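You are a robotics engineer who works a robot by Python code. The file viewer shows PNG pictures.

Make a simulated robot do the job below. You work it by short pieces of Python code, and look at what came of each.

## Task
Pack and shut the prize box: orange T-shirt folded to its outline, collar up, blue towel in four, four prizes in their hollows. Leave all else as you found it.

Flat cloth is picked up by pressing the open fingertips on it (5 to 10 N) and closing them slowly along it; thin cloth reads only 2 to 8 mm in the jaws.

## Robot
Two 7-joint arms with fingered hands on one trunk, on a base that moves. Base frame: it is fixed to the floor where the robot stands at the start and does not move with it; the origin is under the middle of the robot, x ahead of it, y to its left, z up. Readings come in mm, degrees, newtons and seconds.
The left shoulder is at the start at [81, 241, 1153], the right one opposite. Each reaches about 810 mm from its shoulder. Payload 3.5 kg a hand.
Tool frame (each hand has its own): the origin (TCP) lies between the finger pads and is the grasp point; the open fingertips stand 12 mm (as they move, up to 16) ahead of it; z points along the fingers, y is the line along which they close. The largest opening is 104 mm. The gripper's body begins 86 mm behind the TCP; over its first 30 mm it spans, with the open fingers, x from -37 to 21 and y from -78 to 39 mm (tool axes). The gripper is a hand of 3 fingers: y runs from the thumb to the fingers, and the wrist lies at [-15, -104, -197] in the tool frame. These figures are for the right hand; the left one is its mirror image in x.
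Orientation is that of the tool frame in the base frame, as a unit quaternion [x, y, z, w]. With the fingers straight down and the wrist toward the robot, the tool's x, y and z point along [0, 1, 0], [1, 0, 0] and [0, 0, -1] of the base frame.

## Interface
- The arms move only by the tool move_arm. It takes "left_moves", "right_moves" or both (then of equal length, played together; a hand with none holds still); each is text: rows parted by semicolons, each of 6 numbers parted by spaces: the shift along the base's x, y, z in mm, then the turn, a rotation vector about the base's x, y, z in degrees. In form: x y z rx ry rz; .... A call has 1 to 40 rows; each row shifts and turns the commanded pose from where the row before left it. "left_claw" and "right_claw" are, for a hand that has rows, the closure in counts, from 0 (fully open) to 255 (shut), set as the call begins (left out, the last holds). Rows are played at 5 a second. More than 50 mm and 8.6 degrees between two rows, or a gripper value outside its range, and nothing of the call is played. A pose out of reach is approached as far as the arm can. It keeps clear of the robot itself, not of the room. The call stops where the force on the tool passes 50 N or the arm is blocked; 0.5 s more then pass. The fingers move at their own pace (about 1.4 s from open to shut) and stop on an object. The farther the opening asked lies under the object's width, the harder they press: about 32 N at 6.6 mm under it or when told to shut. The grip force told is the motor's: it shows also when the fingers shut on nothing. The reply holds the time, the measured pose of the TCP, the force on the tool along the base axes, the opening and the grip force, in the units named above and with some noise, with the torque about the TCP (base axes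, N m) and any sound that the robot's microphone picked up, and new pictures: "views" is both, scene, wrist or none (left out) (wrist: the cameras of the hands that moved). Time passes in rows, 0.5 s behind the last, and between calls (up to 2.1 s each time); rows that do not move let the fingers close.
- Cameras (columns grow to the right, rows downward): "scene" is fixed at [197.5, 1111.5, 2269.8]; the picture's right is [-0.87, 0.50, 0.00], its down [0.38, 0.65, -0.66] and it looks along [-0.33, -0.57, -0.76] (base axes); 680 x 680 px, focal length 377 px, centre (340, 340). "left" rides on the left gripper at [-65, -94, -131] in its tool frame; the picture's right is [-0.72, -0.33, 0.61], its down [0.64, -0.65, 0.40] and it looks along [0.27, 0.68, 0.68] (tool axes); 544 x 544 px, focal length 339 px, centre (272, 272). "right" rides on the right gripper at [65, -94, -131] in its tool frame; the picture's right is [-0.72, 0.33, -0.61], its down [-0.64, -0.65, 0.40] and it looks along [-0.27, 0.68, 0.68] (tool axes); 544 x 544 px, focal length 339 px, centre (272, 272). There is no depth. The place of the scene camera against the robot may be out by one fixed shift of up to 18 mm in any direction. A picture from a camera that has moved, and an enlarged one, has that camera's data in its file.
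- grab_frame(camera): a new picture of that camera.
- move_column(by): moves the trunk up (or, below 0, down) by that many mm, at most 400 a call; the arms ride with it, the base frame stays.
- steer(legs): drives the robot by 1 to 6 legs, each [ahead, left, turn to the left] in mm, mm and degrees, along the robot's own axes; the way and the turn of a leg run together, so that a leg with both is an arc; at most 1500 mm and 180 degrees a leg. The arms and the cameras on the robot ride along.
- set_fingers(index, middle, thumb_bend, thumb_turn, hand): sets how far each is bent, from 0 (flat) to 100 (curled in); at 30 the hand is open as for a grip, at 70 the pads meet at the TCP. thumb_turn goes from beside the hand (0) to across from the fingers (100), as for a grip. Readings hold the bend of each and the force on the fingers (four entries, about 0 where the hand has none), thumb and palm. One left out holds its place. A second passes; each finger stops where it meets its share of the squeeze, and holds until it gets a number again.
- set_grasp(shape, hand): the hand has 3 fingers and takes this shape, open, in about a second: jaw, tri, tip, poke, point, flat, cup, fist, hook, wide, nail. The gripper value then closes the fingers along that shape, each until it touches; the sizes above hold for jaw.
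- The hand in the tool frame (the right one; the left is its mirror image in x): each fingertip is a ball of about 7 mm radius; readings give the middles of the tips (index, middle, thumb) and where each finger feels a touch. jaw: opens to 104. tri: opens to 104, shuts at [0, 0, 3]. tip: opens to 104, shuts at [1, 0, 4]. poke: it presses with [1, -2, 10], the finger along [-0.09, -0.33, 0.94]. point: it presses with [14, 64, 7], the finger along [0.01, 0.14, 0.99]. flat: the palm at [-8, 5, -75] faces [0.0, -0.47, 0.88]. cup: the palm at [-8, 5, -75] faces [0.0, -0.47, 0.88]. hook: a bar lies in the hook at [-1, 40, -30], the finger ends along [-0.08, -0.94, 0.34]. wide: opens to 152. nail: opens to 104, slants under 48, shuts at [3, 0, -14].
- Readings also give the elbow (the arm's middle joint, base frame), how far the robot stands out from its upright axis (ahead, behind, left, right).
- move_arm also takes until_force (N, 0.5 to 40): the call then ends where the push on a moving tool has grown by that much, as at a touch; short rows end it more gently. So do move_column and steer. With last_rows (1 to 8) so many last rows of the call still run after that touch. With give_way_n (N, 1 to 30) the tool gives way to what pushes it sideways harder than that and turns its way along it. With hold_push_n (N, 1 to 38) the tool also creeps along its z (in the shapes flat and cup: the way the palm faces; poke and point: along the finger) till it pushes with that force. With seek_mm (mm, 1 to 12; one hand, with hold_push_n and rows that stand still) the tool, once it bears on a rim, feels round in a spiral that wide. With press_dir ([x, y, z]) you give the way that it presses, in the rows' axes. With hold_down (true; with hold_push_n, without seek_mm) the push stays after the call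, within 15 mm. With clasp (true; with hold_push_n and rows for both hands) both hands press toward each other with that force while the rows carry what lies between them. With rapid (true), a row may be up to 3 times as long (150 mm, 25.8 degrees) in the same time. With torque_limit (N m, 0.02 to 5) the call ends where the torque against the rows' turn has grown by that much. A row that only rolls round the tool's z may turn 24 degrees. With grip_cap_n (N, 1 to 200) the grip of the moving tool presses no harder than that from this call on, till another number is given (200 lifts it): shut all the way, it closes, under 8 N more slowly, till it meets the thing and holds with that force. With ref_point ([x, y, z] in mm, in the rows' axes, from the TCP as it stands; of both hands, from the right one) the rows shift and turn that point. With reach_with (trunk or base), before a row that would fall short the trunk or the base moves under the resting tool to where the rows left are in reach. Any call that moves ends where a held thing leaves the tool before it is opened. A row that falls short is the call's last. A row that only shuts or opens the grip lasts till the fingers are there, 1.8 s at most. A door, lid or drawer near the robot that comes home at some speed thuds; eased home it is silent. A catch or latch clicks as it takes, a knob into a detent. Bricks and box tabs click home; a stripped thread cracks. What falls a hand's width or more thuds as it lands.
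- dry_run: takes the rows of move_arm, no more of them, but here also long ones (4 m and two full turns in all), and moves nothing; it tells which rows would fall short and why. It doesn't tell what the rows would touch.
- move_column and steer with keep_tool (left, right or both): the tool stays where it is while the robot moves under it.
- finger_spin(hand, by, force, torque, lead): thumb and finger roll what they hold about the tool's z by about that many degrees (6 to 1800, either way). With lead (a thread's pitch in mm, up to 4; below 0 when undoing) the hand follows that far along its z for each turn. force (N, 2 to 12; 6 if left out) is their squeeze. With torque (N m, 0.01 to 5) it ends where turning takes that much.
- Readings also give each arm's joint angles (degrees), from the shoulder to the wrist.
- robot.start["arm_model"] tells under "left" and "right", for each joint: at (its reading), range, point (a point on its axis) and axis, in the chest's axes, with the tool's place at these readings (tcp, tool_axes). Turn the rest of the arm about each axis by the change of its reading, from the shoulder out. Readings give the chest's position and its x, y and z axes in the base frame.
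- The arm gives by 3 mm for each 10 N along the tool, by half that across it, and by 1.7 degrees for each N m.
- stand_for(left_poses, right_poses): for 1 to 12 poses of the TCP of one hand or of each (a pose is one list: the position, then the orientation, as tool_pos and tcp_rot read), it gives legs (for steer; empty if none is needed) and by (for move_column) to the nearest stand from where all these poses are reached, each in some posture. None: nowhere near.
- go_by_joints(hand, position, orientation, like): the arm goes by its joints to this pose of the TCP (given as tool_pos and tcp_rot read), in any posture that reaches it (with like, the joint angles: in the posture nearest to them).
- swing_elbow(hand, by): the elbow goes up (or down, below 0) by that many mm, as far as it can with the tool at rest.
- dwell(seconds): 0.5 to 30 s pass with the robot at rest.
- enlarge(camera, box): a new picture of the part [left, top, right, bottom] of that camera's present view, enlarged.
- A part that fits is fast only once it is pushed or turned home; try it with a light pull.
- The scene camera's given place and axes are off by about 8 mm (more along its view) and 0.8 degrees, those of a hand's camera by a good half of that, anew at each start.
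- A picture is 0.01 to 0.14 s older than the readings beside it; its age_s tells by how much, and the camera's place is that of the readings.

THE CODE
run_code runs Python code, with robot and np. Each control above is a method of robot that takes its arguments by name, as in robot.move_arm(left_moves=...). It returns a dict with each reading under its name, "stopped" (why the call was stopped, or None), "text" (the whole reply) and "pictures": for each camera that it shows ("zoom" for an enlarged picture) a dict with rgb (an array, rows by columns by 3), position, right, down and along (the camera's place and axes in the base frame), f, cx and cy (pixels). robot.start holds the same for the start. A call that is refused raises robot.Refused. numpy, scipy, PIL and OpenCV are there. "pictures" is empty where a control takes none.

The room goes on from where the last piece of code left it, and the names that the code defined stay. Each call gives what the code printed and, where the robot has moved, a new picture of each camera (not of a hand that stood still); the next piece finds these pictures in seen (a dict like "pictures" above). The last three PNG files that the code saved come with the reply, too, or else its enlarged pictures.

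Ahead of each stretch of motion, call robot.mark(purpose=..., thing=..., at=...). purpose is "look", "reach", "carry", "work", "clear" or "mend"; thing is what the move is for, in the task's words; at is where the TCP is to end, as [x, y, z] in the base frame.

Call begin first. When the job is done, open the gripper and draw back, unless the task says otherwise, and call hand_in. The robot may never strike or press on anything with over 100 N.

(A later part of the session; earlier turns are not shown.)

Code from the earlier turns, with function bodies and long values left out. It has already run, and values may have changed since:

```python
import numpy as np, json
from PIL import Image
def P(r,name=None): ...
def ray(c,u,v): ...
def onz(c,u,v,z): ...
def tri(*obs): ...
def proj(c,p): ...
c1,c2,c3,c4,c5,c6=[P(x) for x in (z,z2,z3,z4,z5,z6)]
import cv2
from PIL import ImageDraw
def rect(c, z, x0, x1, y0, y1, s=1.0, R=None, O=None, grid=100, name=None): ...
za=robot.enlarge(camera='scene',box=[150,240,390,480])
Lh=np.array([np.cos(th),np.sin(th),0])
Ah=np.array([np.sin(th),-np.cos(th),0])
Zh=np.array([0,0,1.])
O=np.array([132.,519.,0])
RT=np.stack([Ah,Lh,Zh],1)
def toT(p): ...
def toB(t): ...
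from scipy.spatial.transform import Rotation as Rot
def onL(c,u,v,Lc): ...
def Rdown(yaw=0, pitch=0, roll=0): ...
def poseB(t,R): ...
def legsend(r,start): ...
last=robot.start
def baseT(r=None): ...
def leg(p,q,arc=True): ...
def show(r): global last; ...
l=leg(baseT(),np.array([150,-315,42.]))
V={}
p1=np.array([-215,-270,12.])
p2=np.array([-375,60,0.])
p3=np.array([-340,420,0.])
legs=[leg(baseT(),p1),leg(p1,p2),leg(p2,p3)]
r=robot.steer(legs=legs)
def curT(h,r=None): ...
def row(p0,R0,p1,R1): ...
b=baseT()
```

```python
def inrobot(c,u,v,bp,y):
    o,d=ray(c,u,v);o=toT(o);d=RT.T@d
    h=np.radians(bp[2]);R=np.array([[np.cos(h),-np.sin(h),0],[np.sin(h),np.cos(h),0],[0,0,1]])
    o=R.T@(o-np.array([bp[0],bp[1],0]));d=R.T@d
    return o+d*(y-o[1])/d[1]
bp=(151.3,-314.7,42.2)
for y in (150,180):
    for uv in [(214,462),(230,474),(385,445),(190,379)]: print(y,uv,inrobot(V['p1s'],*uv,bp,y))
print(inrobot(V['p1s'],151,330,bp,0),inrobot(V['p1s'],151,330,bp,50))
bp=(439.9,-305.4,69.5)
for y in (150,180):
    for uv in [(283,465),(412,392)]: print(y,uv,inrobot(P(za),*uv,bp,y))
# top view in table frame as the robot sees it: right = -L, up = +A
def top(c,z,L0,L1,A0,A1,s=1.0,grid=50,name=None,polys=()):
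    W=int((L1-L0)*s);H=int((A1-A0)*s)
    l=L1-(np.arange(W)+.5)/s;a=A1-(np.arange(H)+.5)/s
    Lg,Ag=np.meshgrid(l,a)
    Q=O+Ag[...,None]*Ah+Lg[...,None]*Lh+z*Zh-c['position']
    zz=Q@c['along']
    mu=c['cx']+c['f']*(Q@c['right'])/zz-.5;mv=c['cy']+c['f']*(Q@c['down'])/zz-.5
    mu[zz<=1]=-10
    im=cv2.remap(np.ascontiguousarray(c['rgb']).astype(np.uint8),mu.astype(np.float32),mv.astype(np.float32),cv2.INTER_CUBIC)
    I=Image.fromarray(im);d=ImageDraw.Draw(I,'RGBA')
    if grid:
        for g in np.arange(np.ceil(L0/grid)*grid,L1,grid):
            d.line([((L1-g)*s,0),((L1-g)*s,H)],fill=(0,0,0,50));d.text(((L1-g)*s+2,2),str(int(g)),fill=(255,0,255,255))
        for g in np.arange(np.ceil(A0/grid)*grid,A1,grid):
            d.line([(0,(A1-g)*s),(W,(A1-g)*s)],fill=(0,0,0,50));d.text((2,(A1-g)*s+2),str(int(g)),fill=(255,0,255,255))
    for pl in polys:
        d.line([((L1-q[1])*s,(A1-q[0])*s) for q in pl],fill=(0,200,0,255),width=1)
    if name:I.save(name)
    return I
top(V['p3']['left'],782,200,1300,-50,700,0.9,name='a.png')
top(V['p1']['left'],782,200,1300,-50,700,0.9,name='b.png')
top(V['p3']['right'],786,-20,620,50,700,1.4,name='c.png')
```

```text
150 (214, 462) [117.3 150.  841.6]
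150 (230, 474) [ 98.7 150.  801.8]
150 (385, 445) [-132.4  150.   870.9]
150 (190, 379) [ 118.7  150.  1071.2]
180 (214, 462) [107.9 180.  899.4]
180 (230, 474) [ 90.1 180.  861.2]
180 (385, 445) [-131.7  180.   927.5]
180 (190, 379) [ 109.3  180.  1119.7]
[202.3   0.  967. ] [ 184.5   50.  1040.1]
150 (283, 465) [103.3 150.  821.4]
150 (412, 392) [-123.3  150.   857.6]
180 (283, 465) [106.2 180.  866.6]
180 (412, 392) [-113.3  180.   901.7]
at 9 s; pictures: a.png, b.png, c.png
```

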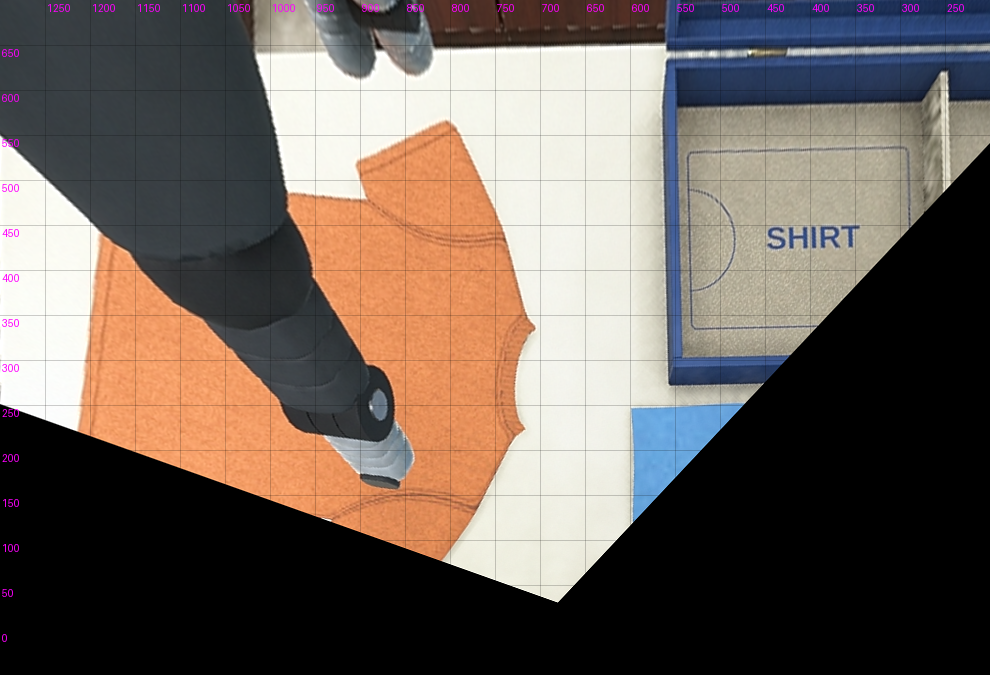

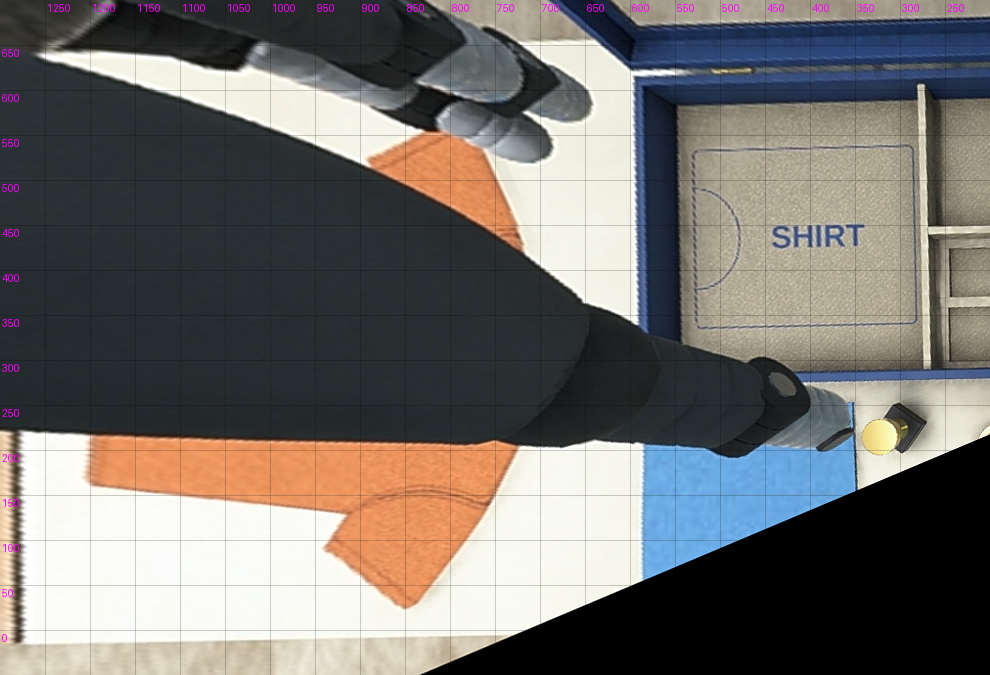

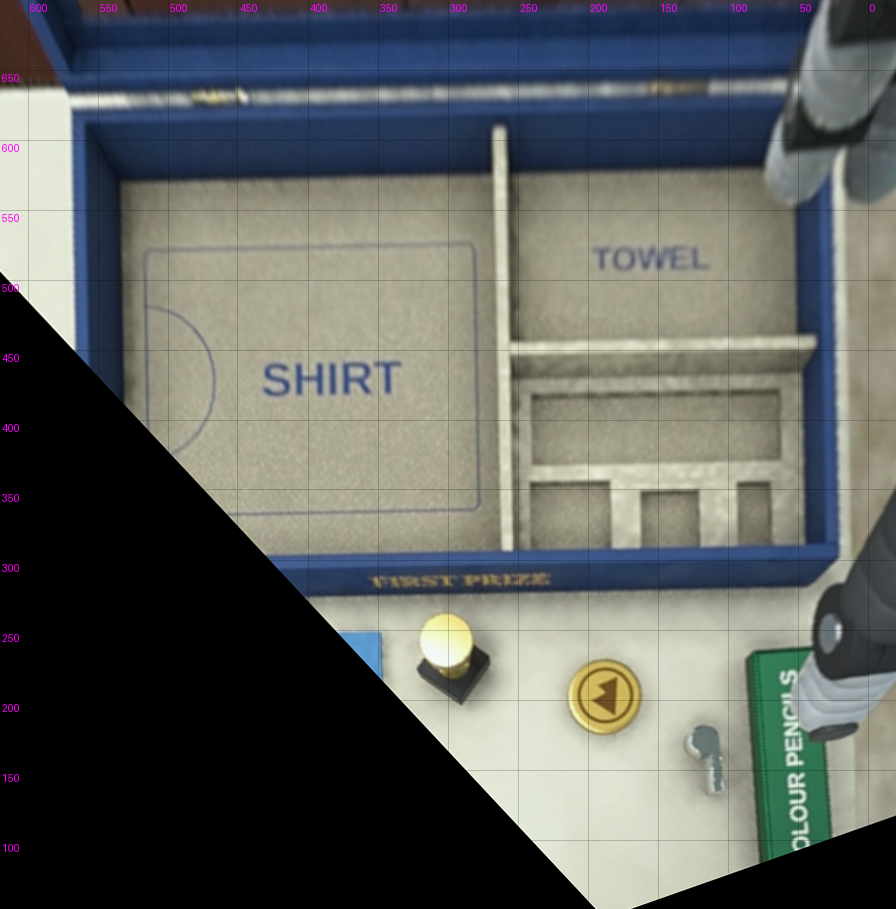

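```python
r=robot.steer(legs=[leg(baseT(),np.array([-228,985,0.]))]);show(r)
```

```text
t 12.5 stop None base [-231.6  986.5   -0.4] chest [-168.3  987.5 1155.4] travel [-250.0, 504.0]
  left [ 273.4 1248.9 1140.4] F [-0.8  0.3 -0.7] w 103.7 gf 0.1 ff [0.1, 0.1, 0.1, 0.0, 0.1, 0.0] j [91.1, 47.8, -38.4, 112.9, 67.1, -112.8, 46.8] elb [  69.4 1436.6 1141.1]
  right [ 282.7  758.1 1107.7] F [-1.2 -1.2  0.4] w 103.7 gf 0.1 ff [0.0, 0.0, 0.0, 0.0, 0.0, 0.0] j [92.0, 46.3, -48.3, 114.7, -115.0, 106.7, -126.4] elb [  73.5  539.9 1141.5]
at 12 s; pictures: scene, right, left
```

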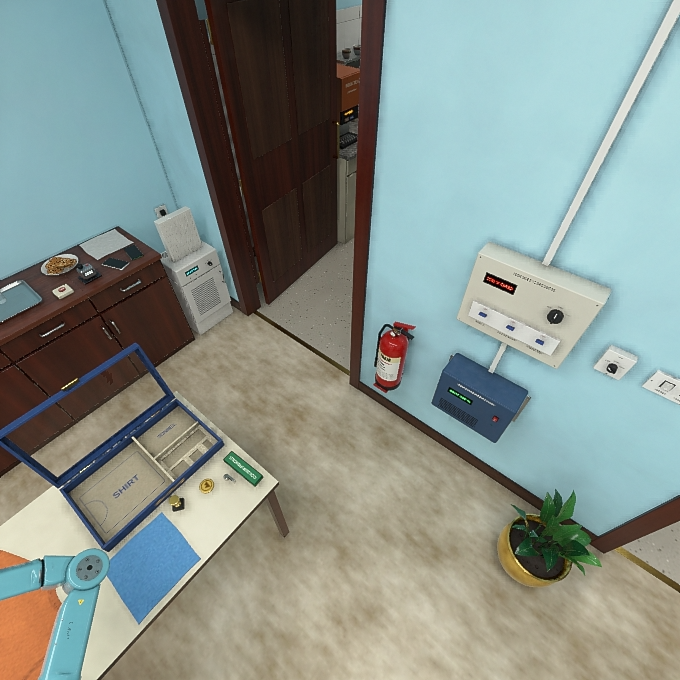

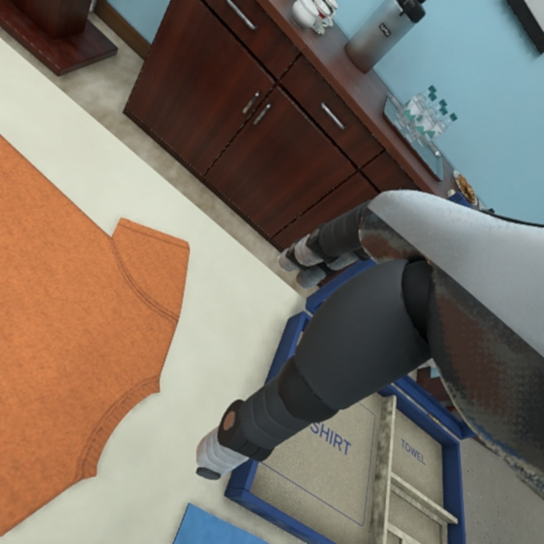

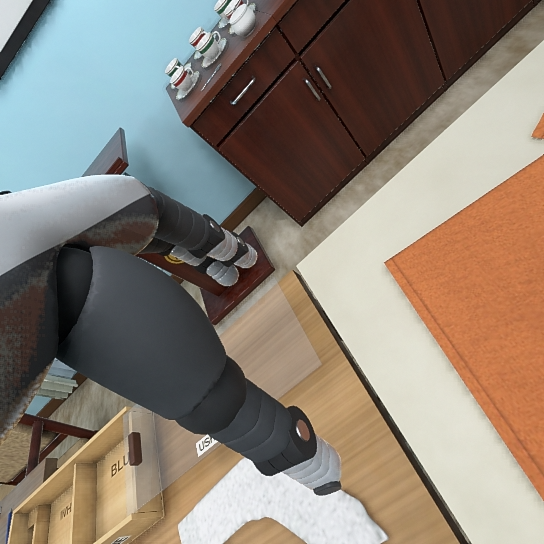

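```python
V['p4']=dict(seen)
V['p4a']=P(robot.enlarge(camera='scene',box=[125,390,245,510]))
V['p4b']=P(robot.enlarge(camera='scene',box=[160,430,280,550]))
V['p4c']=P(robot.enlarge(camera='right',box=[0,200,300,500]))
```

```text
at 12 s; pictures: 032_zoom.png, 033_zoom.png, 034_zoom.png
```

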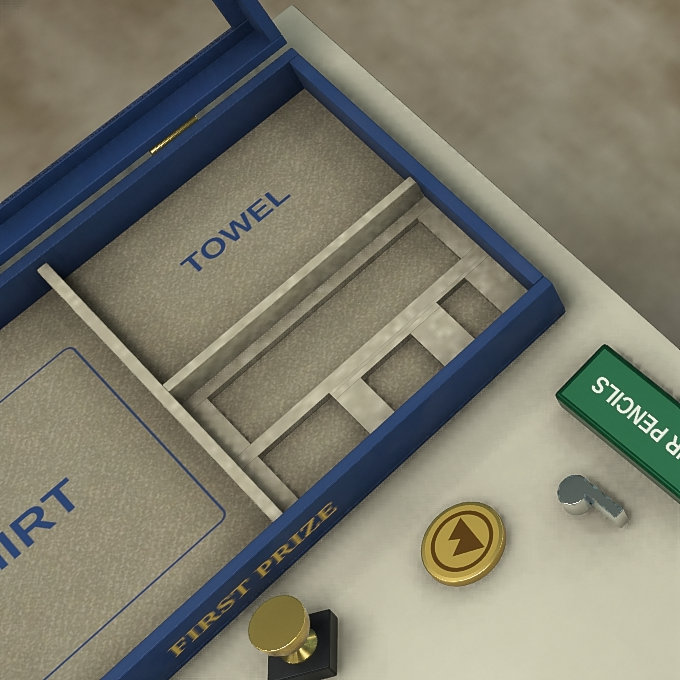

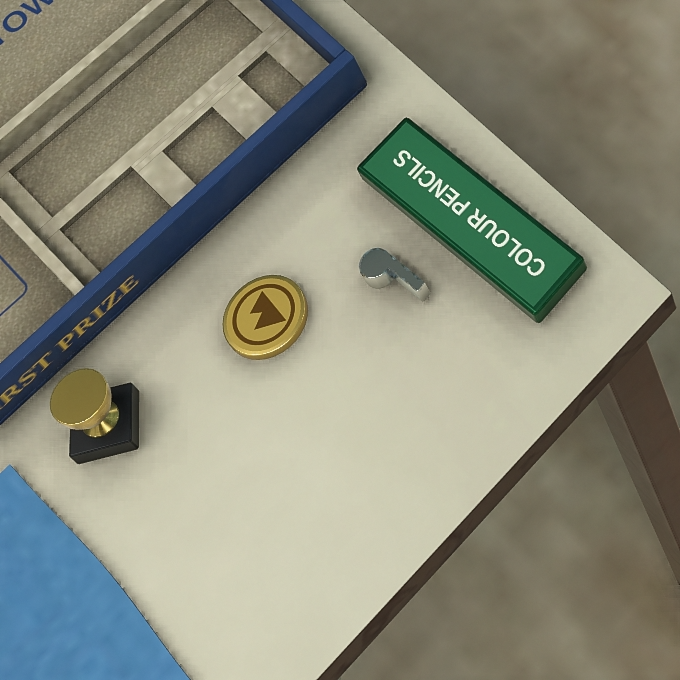

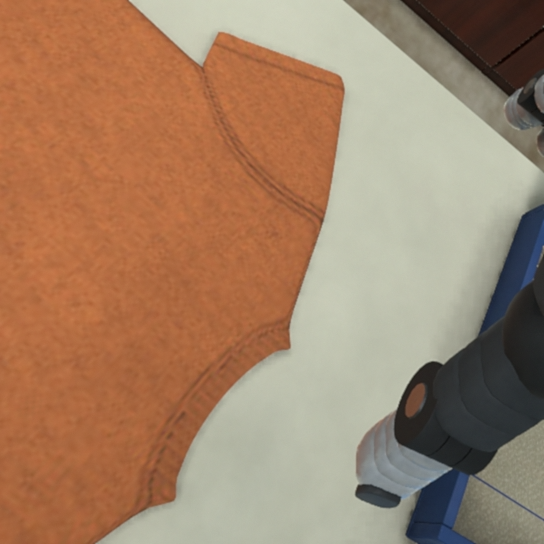

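```python
top(V['p4']['left'],782,600,1300,0,700,1.2,name='a.png')
top(V['p4']['right'],782,500,1200,0,700,1.2,name='b.png')
top(V['p4']['scene'],782,0,900,-20,700,1.1,name='c.png')
```

```text
at 12 s; pictures: a.png, b.png, c.png
```

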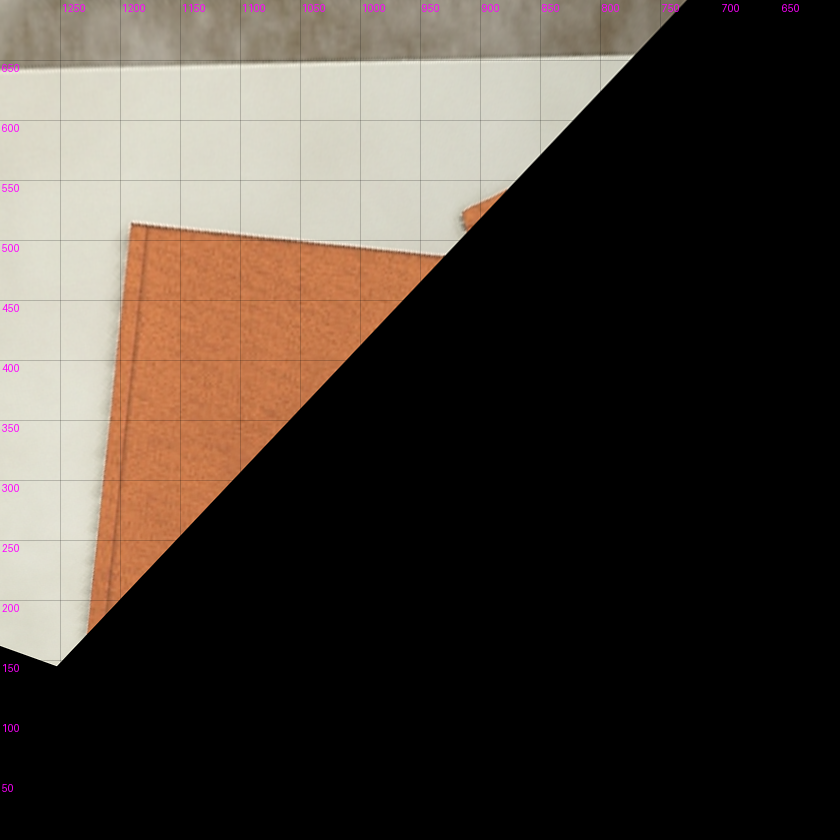

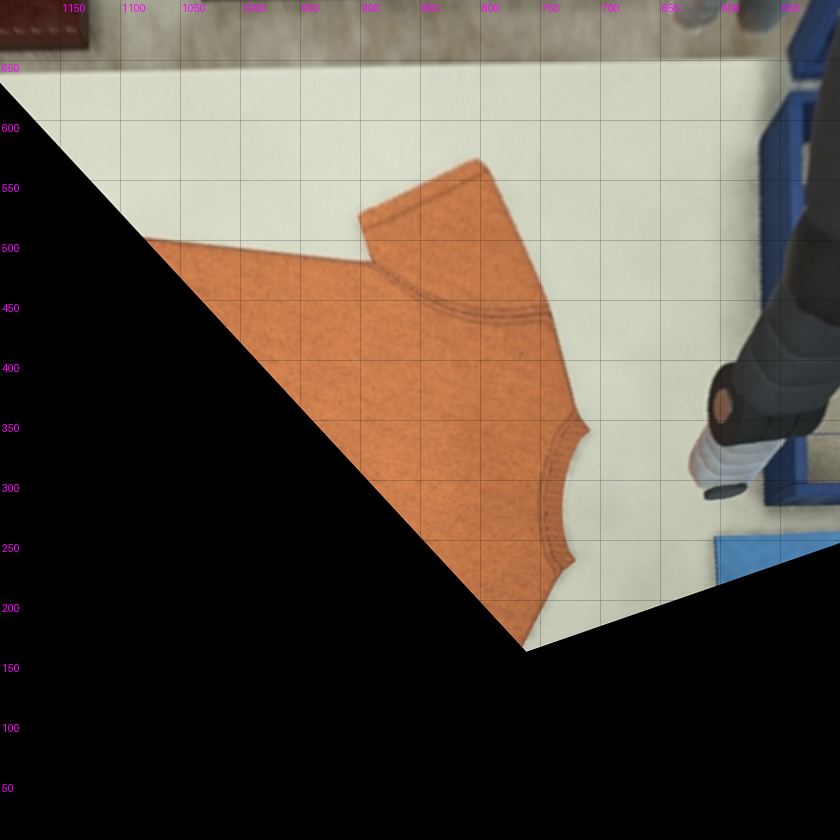

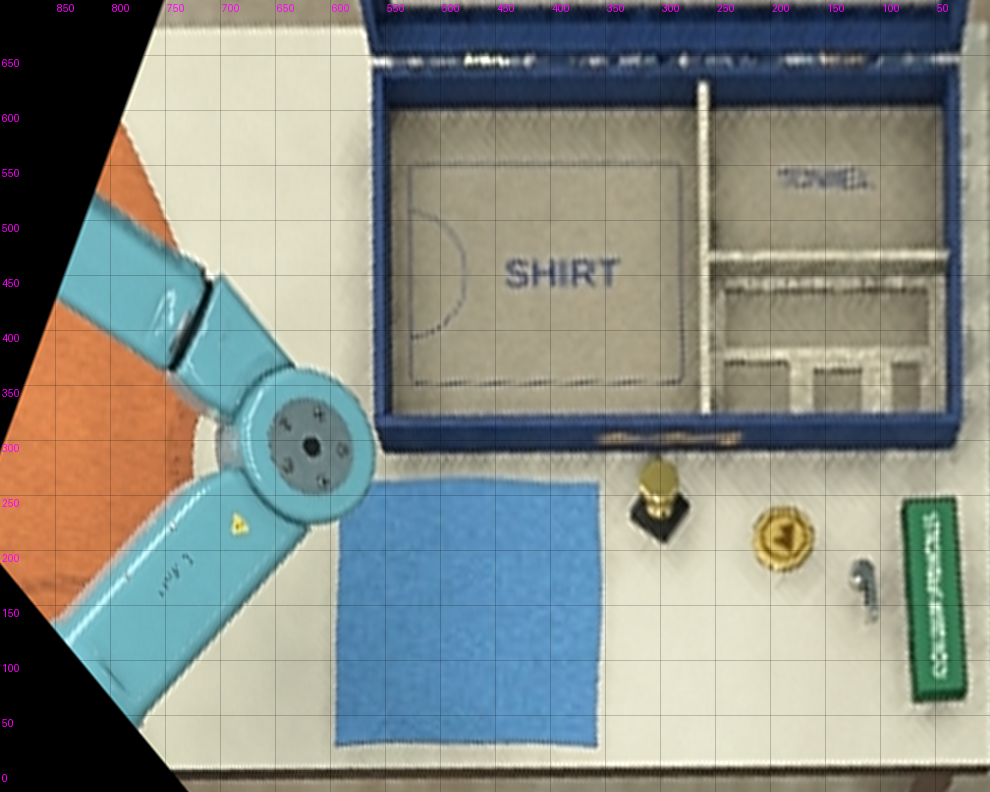

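```python
from scipy.optimize import least_squares
views={'c1':(c1,'scene','s'),'c2':(c2,'scene','s'),'c3':(c3,'scene','s'),'p4a':(V['p4a'],'scene','s'),'p4b':(V['p4b'],'scene','s'),
'c4':(c4,'left','0'),'c5':(c5,'left','0'),'c6':(c6,'left','0'),'p1l':(V['p1']['left'],'left','1'),'p1z':(V['p1z'],'left','1'),'p1r':(V['p1']['right'],'right','1'),
'p3l':(V['p3']['left'],'left','3'),'p3c':(V['p3c'],'left','3'),'p3r':(V['p3']['right'],'right','3'),'p3a':(V['p3a'],'right','3'),'p3b':(V['p3b'],'right','3'),
'p4l':(V['p4']['left'],'left','4'),'p4r':(V['p4']['right'],'right','4'),'p4c':(V['p4c'],'right','4')}
pts={
'colF':dict(c5=(383,398),p3c=(381,136),p4c=(290,348),c3=(214,289)),
'colN':dict(c5=(312,490),p3c=(445,259),p4c=(175,499),c3=(259,402)),
'slvFlow':dict(c5=(376,194),p3c=(159,120),p4c=(219,32),p4l=(531,137)),
'pitF':dict(c5=(364,226),p3c=(177,140),p4c=(203,67)),
'slvFtip':dict(c5=(457,179),p3c=(217,33),p4c=(343,78),c3=(8,190)),
'hemF':dict(c5=(272,158),p4l=(385,262)),
'towFL':dict(c6=(19,366),p3l=(460,324),p4r=(188,503),c3=(381,259)),
'towFR':dict(c4=(47,271),p1z=(101,356),p3b=(53,17),c2=(178,477),p4b=(10,465)),
'tabBL':dict(c5=(283,72),p4l=(296,266)),
'troTop':dict(p1z=(134,447),p3b=(121,78),p4b=(80,397)),
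'medal':dict(p3b=(248,254),p4b=(265,315)),
'penH_BL':dict(c4=(413,146),p1z=(305,108),p3a=(189,156),p4a=(207,400)),
'troH_BL':dict(c4=(333,261),p1z=(294,221),p3a=(132,222),p4a=(257,457)),
'troH_BR':dict(c4=(474,363),p1z=(416,241),p3a=(211,283),p4a=(331,393)),
'medH_BL':dict(c4=(522,424),p1z=(466,267),p3a=(234,314),p4a=(362,378)),
'penH_BR':dict(p3a=(402,324),p4a=(418,218)),
'penH_FR':dict(p3a=(375,386),p4a=(461,258)),
'medH_BR':dict(p3a=(289,354),p4a=(411,334)),
'whiH_BL':dict(p3a=(327,374),p4a=(436,303)),
'whiH_BR':dict(p3a=(357,396),p4a=(463,279)),
'tabBR':dict(p1r=(78,308),p4a=(291,6)),
'tabFL':dict(p1l=(49,455)),
}
flat=['colF','colN','slvFlow','pitF','slvFtip','hemF','towFL','towFR','tabBL','tabBR','tabFL']
CAL={k:np.zeros(6) for k in('scene','left','right')}
def fix(c,cam,cal=None,st=None):
    e=(cal or CAL)[cam]
    R=np.stack([c['right'],c['down'],c['along']],1)
    R2=R@Rot.from_rotvec(np.radians(e[3:])).as_matrix();p=c['position']+R@e[:3]
    if st is not None:
        p=p+st[:3];R2=Rot.from_rotvec(np.radians(st[3:])).as_matrix()@R2
    o=dict(c);o.update(position=p,right=R2[:,0],down=R2[:,1],along=R2[:,2]);return o
def BA(ztab=None,extra=None,verbose=True):
    global CAL,PT,ZT,STE
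    names=list(pts);sts=sorted({v[2] for v in views.values()}-{'s'})
    X0=[]
    for n in names:
        ob=[(views[k][0],*uv) for k,uv in pts[n].items()]
        X0.append(tri(*ob)[0] if len(ob)>1 else onz(*ob[0],785))
    x0=np.r_[np.zeros(18),np.zeros(6*len(sts)),785,np.ravel(X0)]
    def unpack(x):
        cal={k:x[6*i:6*i+6] for i,k in enumerate(('scene','left','right'))}
        se={k:x[18+6*i:24+6*i] for i,k in enumerate(sts)};n=18+6*len(sts)
        return cal,se,x[n],dict(zip(names,x[n+1:].reshape(-1,3)))
    def res(x,rep=False):
        cal,se,zt,X=unpack(x);r=[]
        cs={k:fix(v[0],v[1],cal,se.get(v[2])) for k,v in views.items()}
        for n in names:
            for k,uv in pts[n].items():
                c=cs[k];sg=max(1.0,0.5*c['f']/340)
                e=(proj(c,X[n])-np.array(uv)-.5*0)/sg;r+=list(e)
                if rep and np.abs(e).max()>2:print(n,k,e*sg)
            if n in flat:r.append((X[n][2]-zt-(0 if n.startswith('tab') else 2))/1.0)
        r+=list(cal['scene']/[12,12,14,.6,.6,.6])
        for k in('left','right'):r+=list(cal[k]/[3,3,4,.4,.4,.4])
        for k in sts:r+=list(se[k]/[1.5,1.5,.7,.08,.08,.15])
        if ztab:r.append((zt-ztab)/.7)
        if extra:r+=list(extra(X))
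        return np.array(r)
    s=least_squares(res,x0,loss='soft_l1',f_scale=2)
    CAL,STE,ZT,PT=unpack(s.x);res(s.x,True)
    if verbose:
        print('cost',s.cost,'ztab',ZT)
        for k in CAL:print(k,np.round(CAL[k],2).tolist())
        for k in STE:print(k,np.round(STE[k],2).tolist())
        for n in names:print(n,toT(PT[n]))
BA()
```

```text
slvFtip p3c [-2.7 -0.1]
slvFtip p4c [0.9 2.7]
slvFtip c3 [-5.8  0.5]
cost 28.702701621720678 ztab 764.4909312735222
scene [12.11, 6.22, -2.8, 0.08, -0.36, -0.43]
left [2.52, -0.44, 4.56, 0.03, -0.05, 0.24]
right [0.08, -1.98, -7.48, 0.11, -0.12, 0.05]
0 [0.11, 0.08, 0.11, 0.03, -0.0, -0.07]
1 [-0.45, -0.09, -0.12, -0.0, 0.02, 0.0]
3 [0.54, -0.33, 0.12, -0.03, -0.01, 0.05]
4 [-0.09, 0.17, -0.1, 0.02, 0.01, 0.01]
colF [345.5 707.6 765.7]
colN [231.4 720.  765.8]
slvFlow [531.2 910.7 767.5]
pitF [492.4 898.3 766.9]
slvFtip [580.6 801.5 765.7]
hemF [ 522.2 1188.7  766.7]
towFL [252.1 599.4 766.7]
towFR [254.5 359.2 767. ]
tabBL [ 655.2 1327.4  764.5]
troTop [226.1 303.  827.1]
medal [207.7 189.9 763.3]
penH_BL [425.  246.6 779.3]
troH_BL [359.2 246.6 782.1]
troH_BR [361.  187.3 779.5]
medH_BL [353.2 165.5 780.5]
penH_BR [438.2  58.8 767.6]
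penH_FR [381.   58.5 771.9]
medH_BR [362.7 119.6 767.4]
whiH_BL [363.3  93.5 775.7]
whiH_BR [363.5  68.7 776.6]
tabBR [680.1   3.3 764.3]
tabFL [ -19.3 1314.8  764.5]
at 12 s; pictures: none, as the robot has not moved
```

```python
BA(ztab=768,verbose=False)
print(ZT,{k:toT(PT[k]) for k in('colF','colN','slvFlow','pitF','slvFtip','hemF','tabFL')})
def robray(c,u,v,bp):
    o,d=ray(fix(c,'scene'),u,v);o=toT(o);d=RT.T@d
    h=np.radians(bp[2]);R=Rot.from_euler('z',h).as_matrix()
    return R.T@(o-np.array([bp[0],bp[1],0])),R.T@d
def tri2(*rs):
    A=np.zeros((3,3));b=np.zeros(3)
    for o,d in rs:M=np.eye(3)-np.outer(d,d);A+=M;b+=M@o
    x=np.linalg.solve(A,b);return x,[np.linalg.norm(np.cross(x-o,d)) for o,d in rs]
b0=(439.9,-305.4,69.5);b1=(151.3,-314.7,42.2)
print(tri2(robray(P(za),199,357,b0),robray(V['p1s'],151,330,b1)))
print(tri2(robray(P(za),283,465,b0),robray(V['p1s'],222,472,b1)))
print(tri2(robray(P(za),412,392,b0),robray(V['p1s'],385,440,b1)))
Image.fromarray(np.hstack([P(za)['rgb'][250:600,150:450],V['p1s']['rgb'][250:600,120:420]])).resize((1200,700),Image.LANCZOS).save('a.png')
```

```text
slvFtip p3c [-2.7 -0.2]
slvFtip p4c [0.9 2.7]
slvFtip c3 [-5.6  0.5]
tabBR p4a [ 6.4 -2.4]
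767.8599095134583 {'colF': array([345.6, 707.5, 769.1]), 'colN': array([231.7, 720. , 769.1]), 'slvFlow': array([531.2, 910.4, 770.8]), 'pitF': array([492.4, 897.9, 770.2]), 'slvFtip': array([580.5, 801.2, 769.1]), 'hemF': array([ 522.2, 1188.4,  770.1]), 'tabFL': array([ -18.9, 1314.8,  767.9])}
(array([ 164.6,   98.8, 1083.9]), [np.float64(10.54805153479848), np.float64(10.548051534798427)])
(array([104. , 163.7, 827.3]), [np.float64(2.0111144170683346), np.float64(2.0111144170681543)])
(array([-138.7,   98.7,  778.3]), [np.float64(2.305878183873666), np.float64(2.3058781838738547)])
at 12 s; pictures: a.png
```

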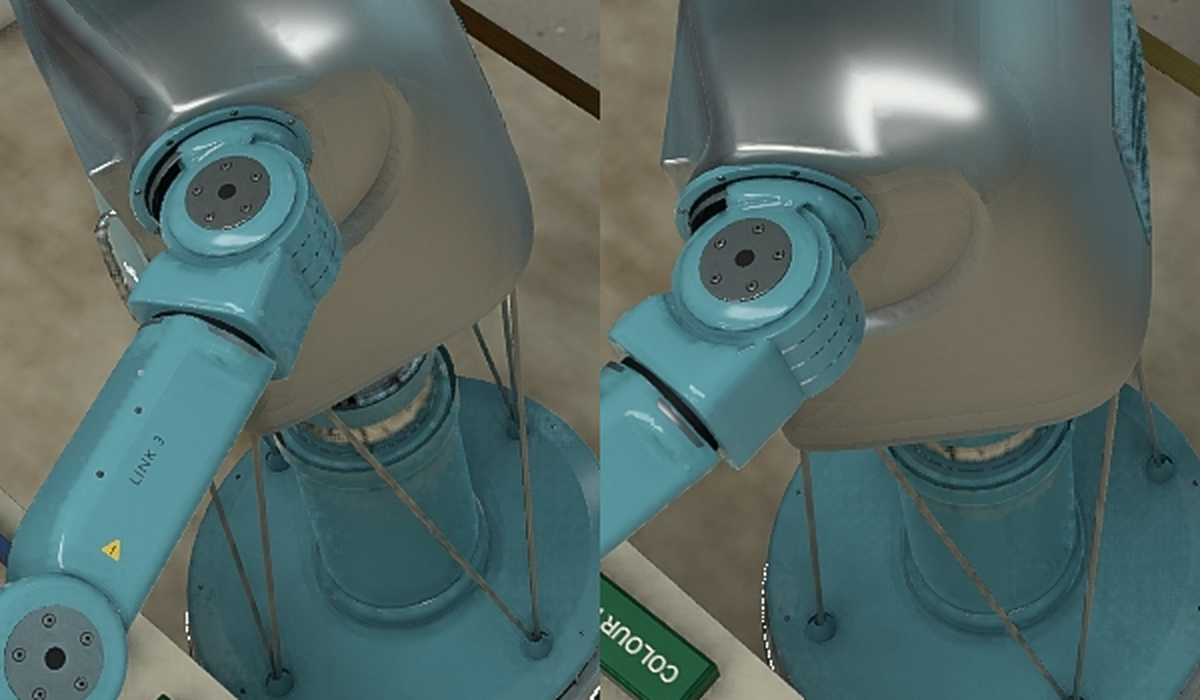

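```python
from scipy.spatial.transform import Slerp
from scipy.interpolate import PchipInterpolator
def sample(p0,R0,wps,n,ease=True,ts=None):
    Ps=np.array([p0]+[np.array(w[0],float) for w in wps]);Rs=[R0]
    for w in wps:Rs.append(w[1] if w[1] is not None else Rs[-1])
    Rr=Rot.from_matrix(np.array(Rs))
    if ts is None:
        seg=np.maximum(np.linalg.norm(np.diff(Ps,axis=0),axis=1),np.degrees((Rr[1:]*Rr[:-1].inv()).magnitude())*5.8)+1e-3
        ts=np.r_[0,np.cumsum(seg)]/seg.sum()
    s=np.linspace(0,1,n+1)
    if ease:s=0.5*s+0.5*(3*s**2-2*s**3)
    s=np.clip(s,0,ts[-1])
    pp=PchipInterpolator(ts,Ps)(s);rr=Slerp(ts,Rr)(s).as_matrix()
    return list(zip(pp,rr))
def rows_of(ps): return ';'.join(row(*ps[i],*ps[i+1]) for i in range(len(ps)-1))
def maxstep(ps):
    return max(np.linalg.norm(ps[i+1][0]-ps[i][0]) for i in range(len(ps)-1)),max(np.degrees(Rot.from_matrix(ps[i+1][1]@ps[i][1].T).magnitude()) for i in range(len(ps)-1))
def plan(L=None,R=None,step=40,rstep=7.5,ease=True,ts=None,still=0,n=None):
    for k in ([n] if n else range(1,41)):
        S_={h:sample(*curT(h),w,k,ease,ts) for h,w in(('left',L),('right',R)) if w}
        ms=[maxstep(v) for v in S_.values()]
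        if max(m[0] for m in ms)<=step and max(m[1] for m in ms)<=rstep:break
    return {h+'_moves':rows_of(v+[v[-1]]*still) for h,v in S_.items()}
def go(L=None,R=None,step=40,rstep=7.5,ease=True,ts=None,still=0,n=None,dry=False,check=True,**kw):
    m=plan(L,R,step,rstep,ease,ts,still,n)
    if dry or check:
        t=robot.dry_run(**m)['text']
        if dry or not t.startswith('every row'):
            print('DRY',t.split('\nleft fingertips')[0].split('\nright fingertips')[0][:900])
            if not dry: raise RuntimeError('not in reach')
            return
    r=robot.move_arm(**m,**kw);show(r);return r
def cam(name,src=None): return fix((src or seen)[name],name)
C0=np.array([288.6,713.8]);su=np.array([np.sin(np.radians(6)),np.cos(np.radians(6))]);sv=np.array([su[1],-su[0]])
def sh(al,ac,z): return np.r_[C0+al*su+ac*sv,z]
gR=sh(134,234,768);gL=sh(474,146,768);print(gR,gL)
robot.mark(purpose='reach',thing='orange T-shirt, far sleeve and far hem corner',at=list(toB(gR+[0,0,15])))
r=robot.steer(legs=[leg(baseT(),np.array([-183,1012,0.]))]);show(r)
go(L=[(gL+[0,0,14],Rdown(-6))],R=[(gR+[0,0,14],Rdown(-6))],dry=True)
```

```text
[535.3 822.6 768. ] [ 483.3 1169.9  768. ]
t 14.1 stop None base [-183.5 1011.1    0.3] chest [-120.2 1012.7 1155.8] travel [-250.0, 504.0]
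  left [ 319.9 1278.6 1141.3] F [0.5 0.4 0.5] w 103.7 gf 0.1 ff [0.0, 0.1, 0.0, 0.0, 0.0, 0.0] j [91.1, 47.8, -38.4, 112.9, 67.1, -112.8, 46.8] elb [ 113.  1466.3 1140.9]
  right [ 331.9  786.8 1106.5] F [ 0.4  0.2 -0.5] w 103.7 gf 0.0 ff [0.0, 0.1, 0.0, 0.1, 0.0, 0.1] j [92.0, 46.3, -48.3, 114.7, -115.0, 106.7, -126.4] elb [ 125.9  570.1 1142.3]
DRY every row is in reach
at 14 s; pictures: scene, right, left
```

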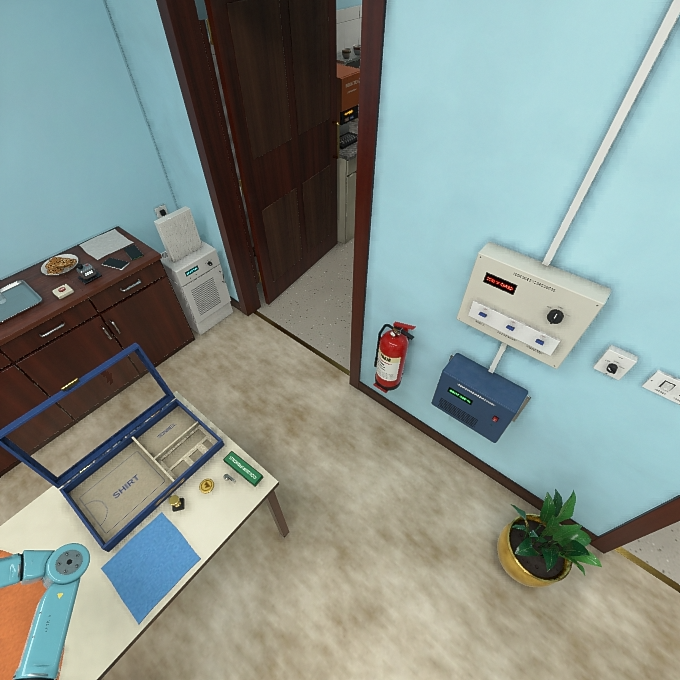

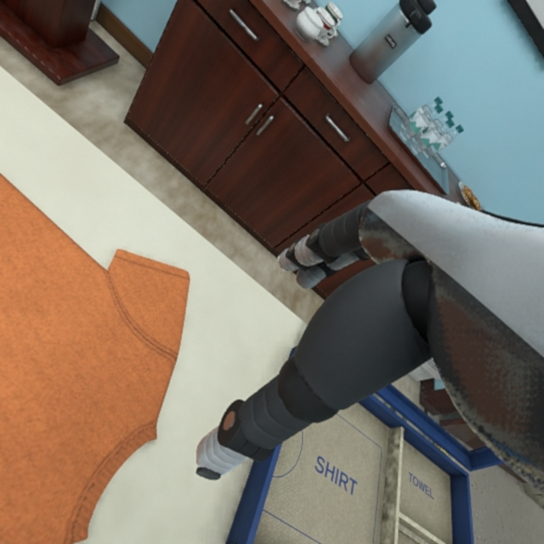

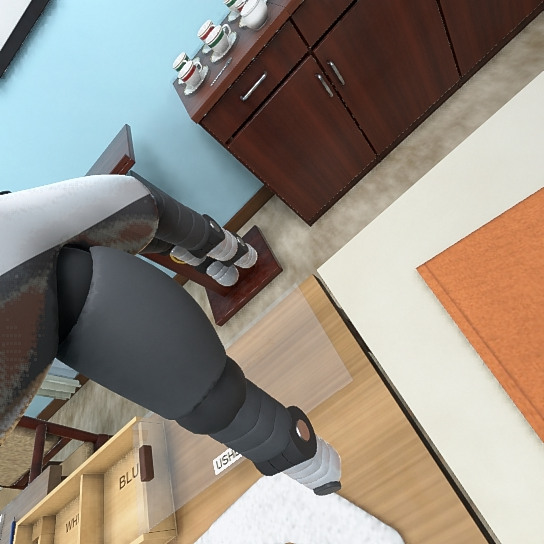

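```python
V['p5']=dict(seen)
r=go(L=[(gL+[0,0,58],Rdown(-6))],R=[(gR+[0,0,58],Rdown(-6))],step=45,left_claw=145,right_claw=145)
print(r['left_fingertips'],r['right_fingertips'],r['left_bend'])
```

```text
t 16.7 stop None base [-183.4 1011.2    0.2] chest [-120.2 1011.8 1154.7] travel [-250.0, 504.0]
  left [ 482.6 1170.4  826.8] F [-0.1 -0.1  0.3] w 44.4 gf 0.0 ff [0.0, 0.0, 0.0, 0.0, 0.0, 0.0] j [70.3, 24.9, -63.4, 72.6, 38.4, -63.6, 38.9] elb [ 147.9 1358.4 1021.4]
  right [535.9 822.5 826.2] F [ 0.2 -1.1 -0.3] w 44.0 gf 0.0 ff [0.0, 0.0, 0.1, 0.0, 0.0, 0.1] j [77.9, 18.4, -69.3, 51.2, -138.8, 58.2, -136.3] elb [ 176.1  703.5 1049.9]
[[-5.7, 30.1, 3.8], [10.7, 28.8, 4.3], [-0.1, -30.2, 3.3]] [[5.8, 29.4, 4.4], [-11.5, 29.4, 4.2], [0.2, -29.3, 3.1]] [53.0, 53.0, 53.0, 100.0]
at 17 s; pictures: scene, right, left
```

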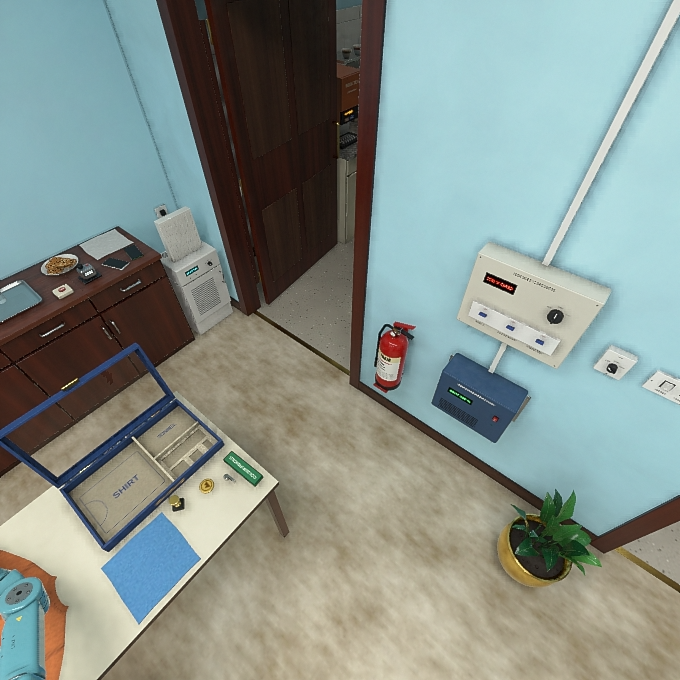

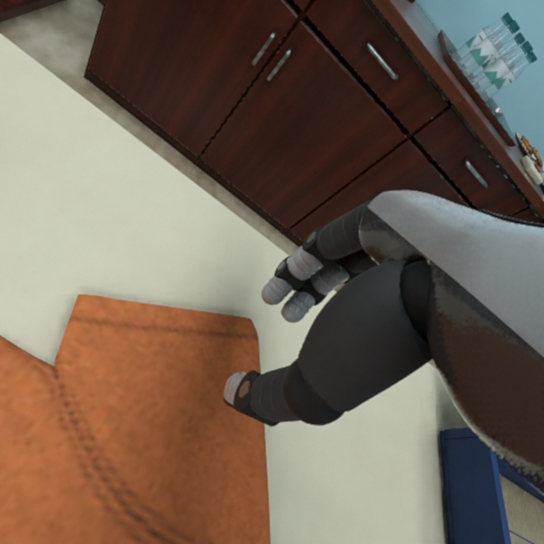

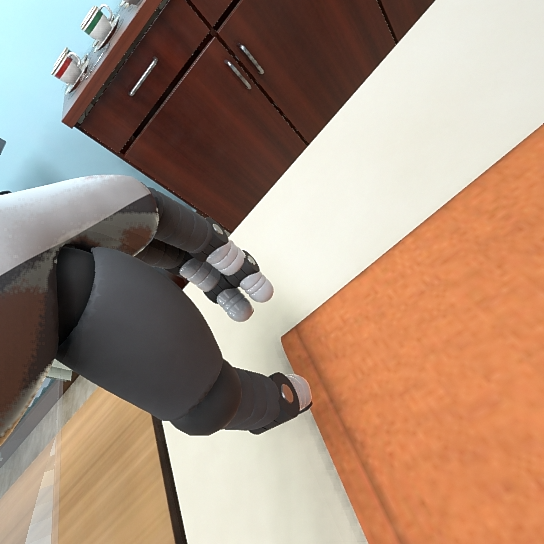

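```python
V['p6']=dict(seen)
views.update(p5l=(V['p5']['left'],'left','5'),p5r=(V['p5']['right'],'right','5'),p6l=(V['p6']['left'],'left','6'),p6r=(V['p6']['right'],'right','6'))
pts['slvFlow'].update(p6r=(79,294),p5r=(118,249));pts['pitF'].update(p6r=(55,365),p5r=(107,270));pts['hemF'].update(p6l=(281,337),p5l=(416,268))
pts['tabBL'].update(p5l=(314,274));pts['colF'].update(p5r=(157,438))
pts['slvFtip']=dict(p6r=(255,320),p5r=(189,272),p4c=(344,77))
BA()
def circ(p,r=7): return [np.array(p[:2])+r*np.array([np.cos(a),np.sin(a)]) for a in np.linspace(0,2*np.pi,17)]
def tips(h,p=None,R=None,r=None):
    p0,R0=curT(h,r);p=p0 if p is None else p;R=R0 if R is None else R
    return [p+R@np.array(t) for t in (r or last)[h+'_fingertips']]
top(cam('right'),ZT+2,740,940,430,630,3,name='a.png',polys=[circ(t) for t in tips('right')])
top(cam('left'),ZT+2,1070,1270,380,580,3,name='b.png',polys=[circ(t) for t in tips('left')])
```

```text
cost 24.171286597756705 ztab 765.6892530002676
scene [-1.46, 8.78, -6.4, 0.22, 0.05, -0.57]
left [3.66, -0.59, 4.36, 0.07, -0.18, 0.3]
right [-0.25, -3.04, -9.21, 0.12, -0.0, -0.05]
0 [-0.1, 0.23, 0.13, 0.02, -0.01, -0.09]
1 [-0.33, -0.03, -0.08, -0.0, 0.01, 0.0]
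3 [0.52, -0.66, 0.01, -0.01, -0.01, 0.02]
4 [-0.37, 0.08, 0.16, -0.0, 0.01, 0.09]
5 [0.36, -0.27, -0.04, -0.0, -0.01, -0.06]
6 [-0.18, 0.53, -0.16, 0.01, 0.01, 0.02]
colF [345.9 707.1 766.7]
colN [231.8 719.6 766.9]
slvFlow [531.3 910.9 768.5]
pitF [493.7 898.8 767.6]
slvFtip [582.9 803.6 768.1]
hemF [ 523.5 1189.8  768.2]
towFL [252.5 599.  768. ]
towFR [254.8 359.3 768. ]
tabBL [ 656.2 1331.3  765.4]
troTop [226.5 303.3 827.3]
medal [207.  190.3 767.4]
penH_BL [425.  246.6 780.7]
troH_BL [359.4 246.7 783.2]
troH_BR [361.2 187.4 780.9]
medH_BL [353.3 165.7 782. ]
penH_BR [437.2  59.4 770.8]
penH_FR [380.2  59.1 775. ]
medH_BR [361.8 120.1 770.6]
whiH_BL [362.3  94.1 779. ]
whiH_BR [362.6  69.4 779.9]
tabBR [679.8   3.6 765.5]
tabFL [ -19.8 1319.3  765.7]
at 17 s; pictures: a.png, b.png
```

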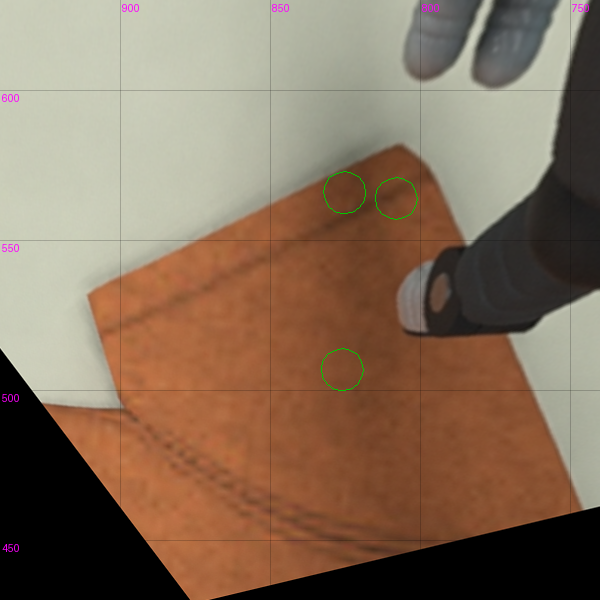

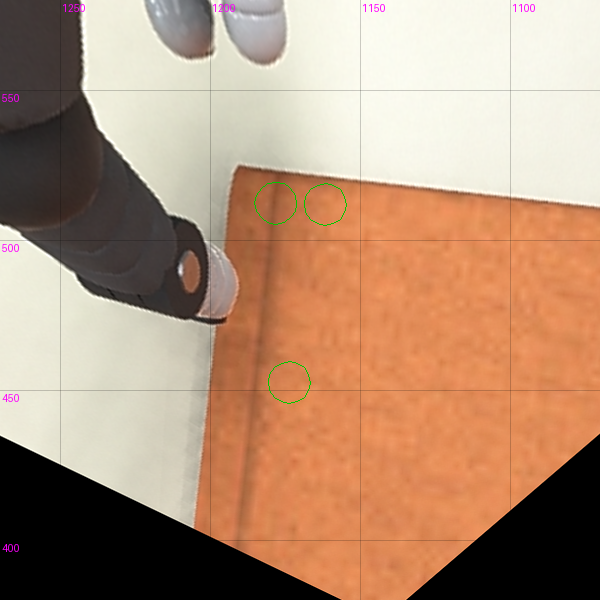

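```python
gR=np.array([533.5,822.5,0]);gL=np.array([484.,1169.,0])
r=go(L=[(gL+[0,0,790],Rdown(-6))],R=[(gR+[0,0,790],Rdown(-6))],step=15)
Z0='0 0 0 0 0 0'
def zeros(n): return ';'.join([Z0]*n)
r=robot.move_arm(left_moves=zeros(7),right_moves=zeros(7),hold_push_n=7);show(r)
print(r['left_fingertips'],r['right_fingertips'])
```

```text
t 18.1 stop None base [-183.4 1011.2    0.2] chest [-120.  1011.9 1154.7] travel [-250.0, 504.0]
  left [ 483.4 1167.3  789.6] F [-0.6  0.3  0. ] w 44.4 gf 0.0 ff [0.1, 0.1, 0.0, 0.1, 0.0, 0.0] j [67.3, 22.9, -63.9, 67.8, 36.0, -58.1, 38.7] elb [ 148.4 1346.6 1004.9]
  right [532.6 822.7 790.7] F [-0.5  0.5  0. ] w 44.0 gf 0.0 ff [0.1, 0.1, 0.1, 0.0, 0.0, 0.0] j [75.3, 16.8, -70.5, 47.2, -140.1, 53.4, -135.8] elb [ 172.6  711.4 1038.4]
t 20.0 stop None base [-183.4 1011.2    0.2] chest [-122.3 1011.9 1155.2] travel [-250.0, 504.0]
  left [ 483.1 1168.4  772.9] F [-0.   1.1  7.2] w 44.7 gf 0.0 ff [0.1, 0.0, 0.0, 0.0, 0.0, 0.0] j [66.1, 21.8, -64.1, 65.0, 35.2, -55.6, 38.3] elb [ 145.4 1342.6 1000.9]
  right [533.6 822.9 773.2] F [-0.2 -0.6  5.3] w 44.8 gf 0.1 ff [0.1, 0.0, 0.1, 0.0, 0.0, 0.0] j [74.3, 14.9, -71.0, 43.0, -140.3, 50.0, -136.4] elb [ 173.3  722.6 1027.4]
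[[-5.7, 30.1, 3.8], [10.7, 28.8, 4.3], [-0.1, -30.2, 3.3]] [[5.8, 29.4, 4.4], [-11.5, 29.4, 4.2], [0.7, -31.3, 3.0]]
at 20 s; pictures: scene, right, left
```

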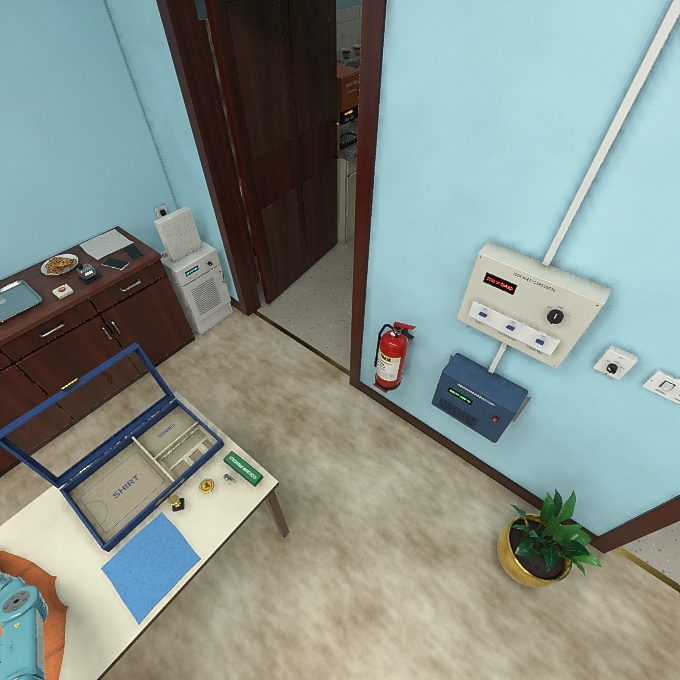

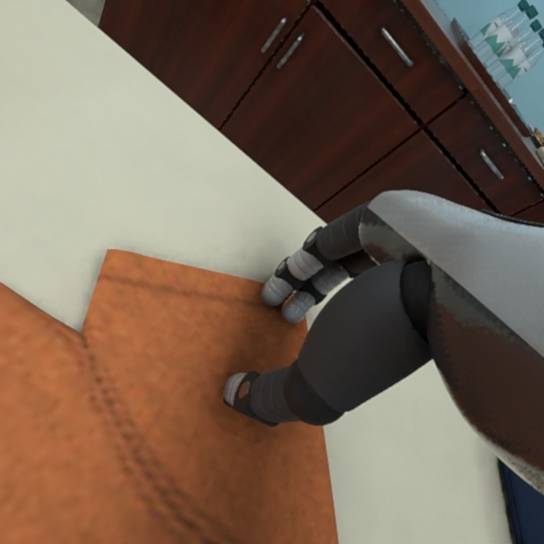

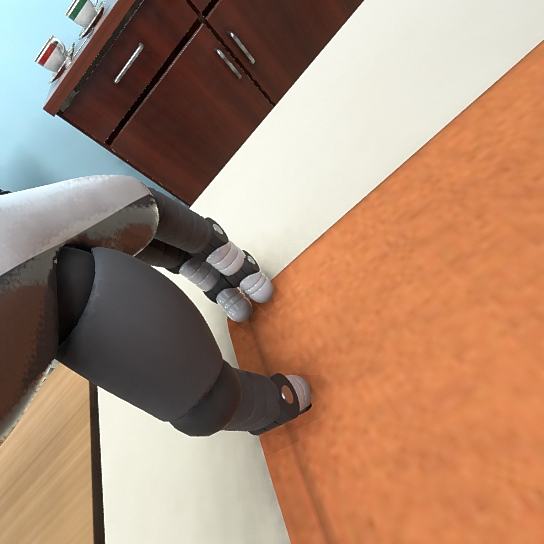

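```python
V['p7']=dict(seen)
def srow(d,w=(0,0,0)): return ' '.join('%.2f'%x for x in list(RT@np.array(d,float))+list(RT@np.array(w,float)))
d=np.r_[-sv*4,0]
m=';'.join([srow(d)]*4+[Z0]*4)
r=robot.move_arm(left_moves=m,right_moves=m,hold_push_n=7,left_claw=255,right_claw=255,grip_cap_n=7.5);show(r)
print(r['left_fingertips'],r['right_fingertips'])
```

```text
t 22.2 stop None base [-183.4 1011.2    0.2] chest [-122.5 1012.1 1155.2] travel [-250.0, 504.0]
  left [ 468.6 1168.   772.9] F [ 1.8 -0.   8.4] w 0.4 gf 7.3 ff [0.0, 0.0, 0.0, 0.0, 0.0, 0.0] j [64.2, 24.5, -63.8, 71.3, 33.5, -57.6, 40.9] elb [ 137.1 1355.2  993. ]
  right [517.6 825.7 773.6] F [-1.1  1.1  9.9] w 0.1 gf 6.2 ff [0.0, 0.0, 0.0, 0.0, 0.0, 0.0] j [72.8, 18.9, -71.7, 52.2, -142.5, 53.3, -131.6] elb [ 166.6  697.5 1023.8]
[[-6.6, 1.6, 3.2], [10.5, 2.1, 4.5], [0.6, -14.4, 3.5]] [[5.9, 3.0, 3.6], [-10.9, 2.2, 5.0], [-0.2, -10.8, 4.5]]
at 22 s; pictures: scene, right, left
```

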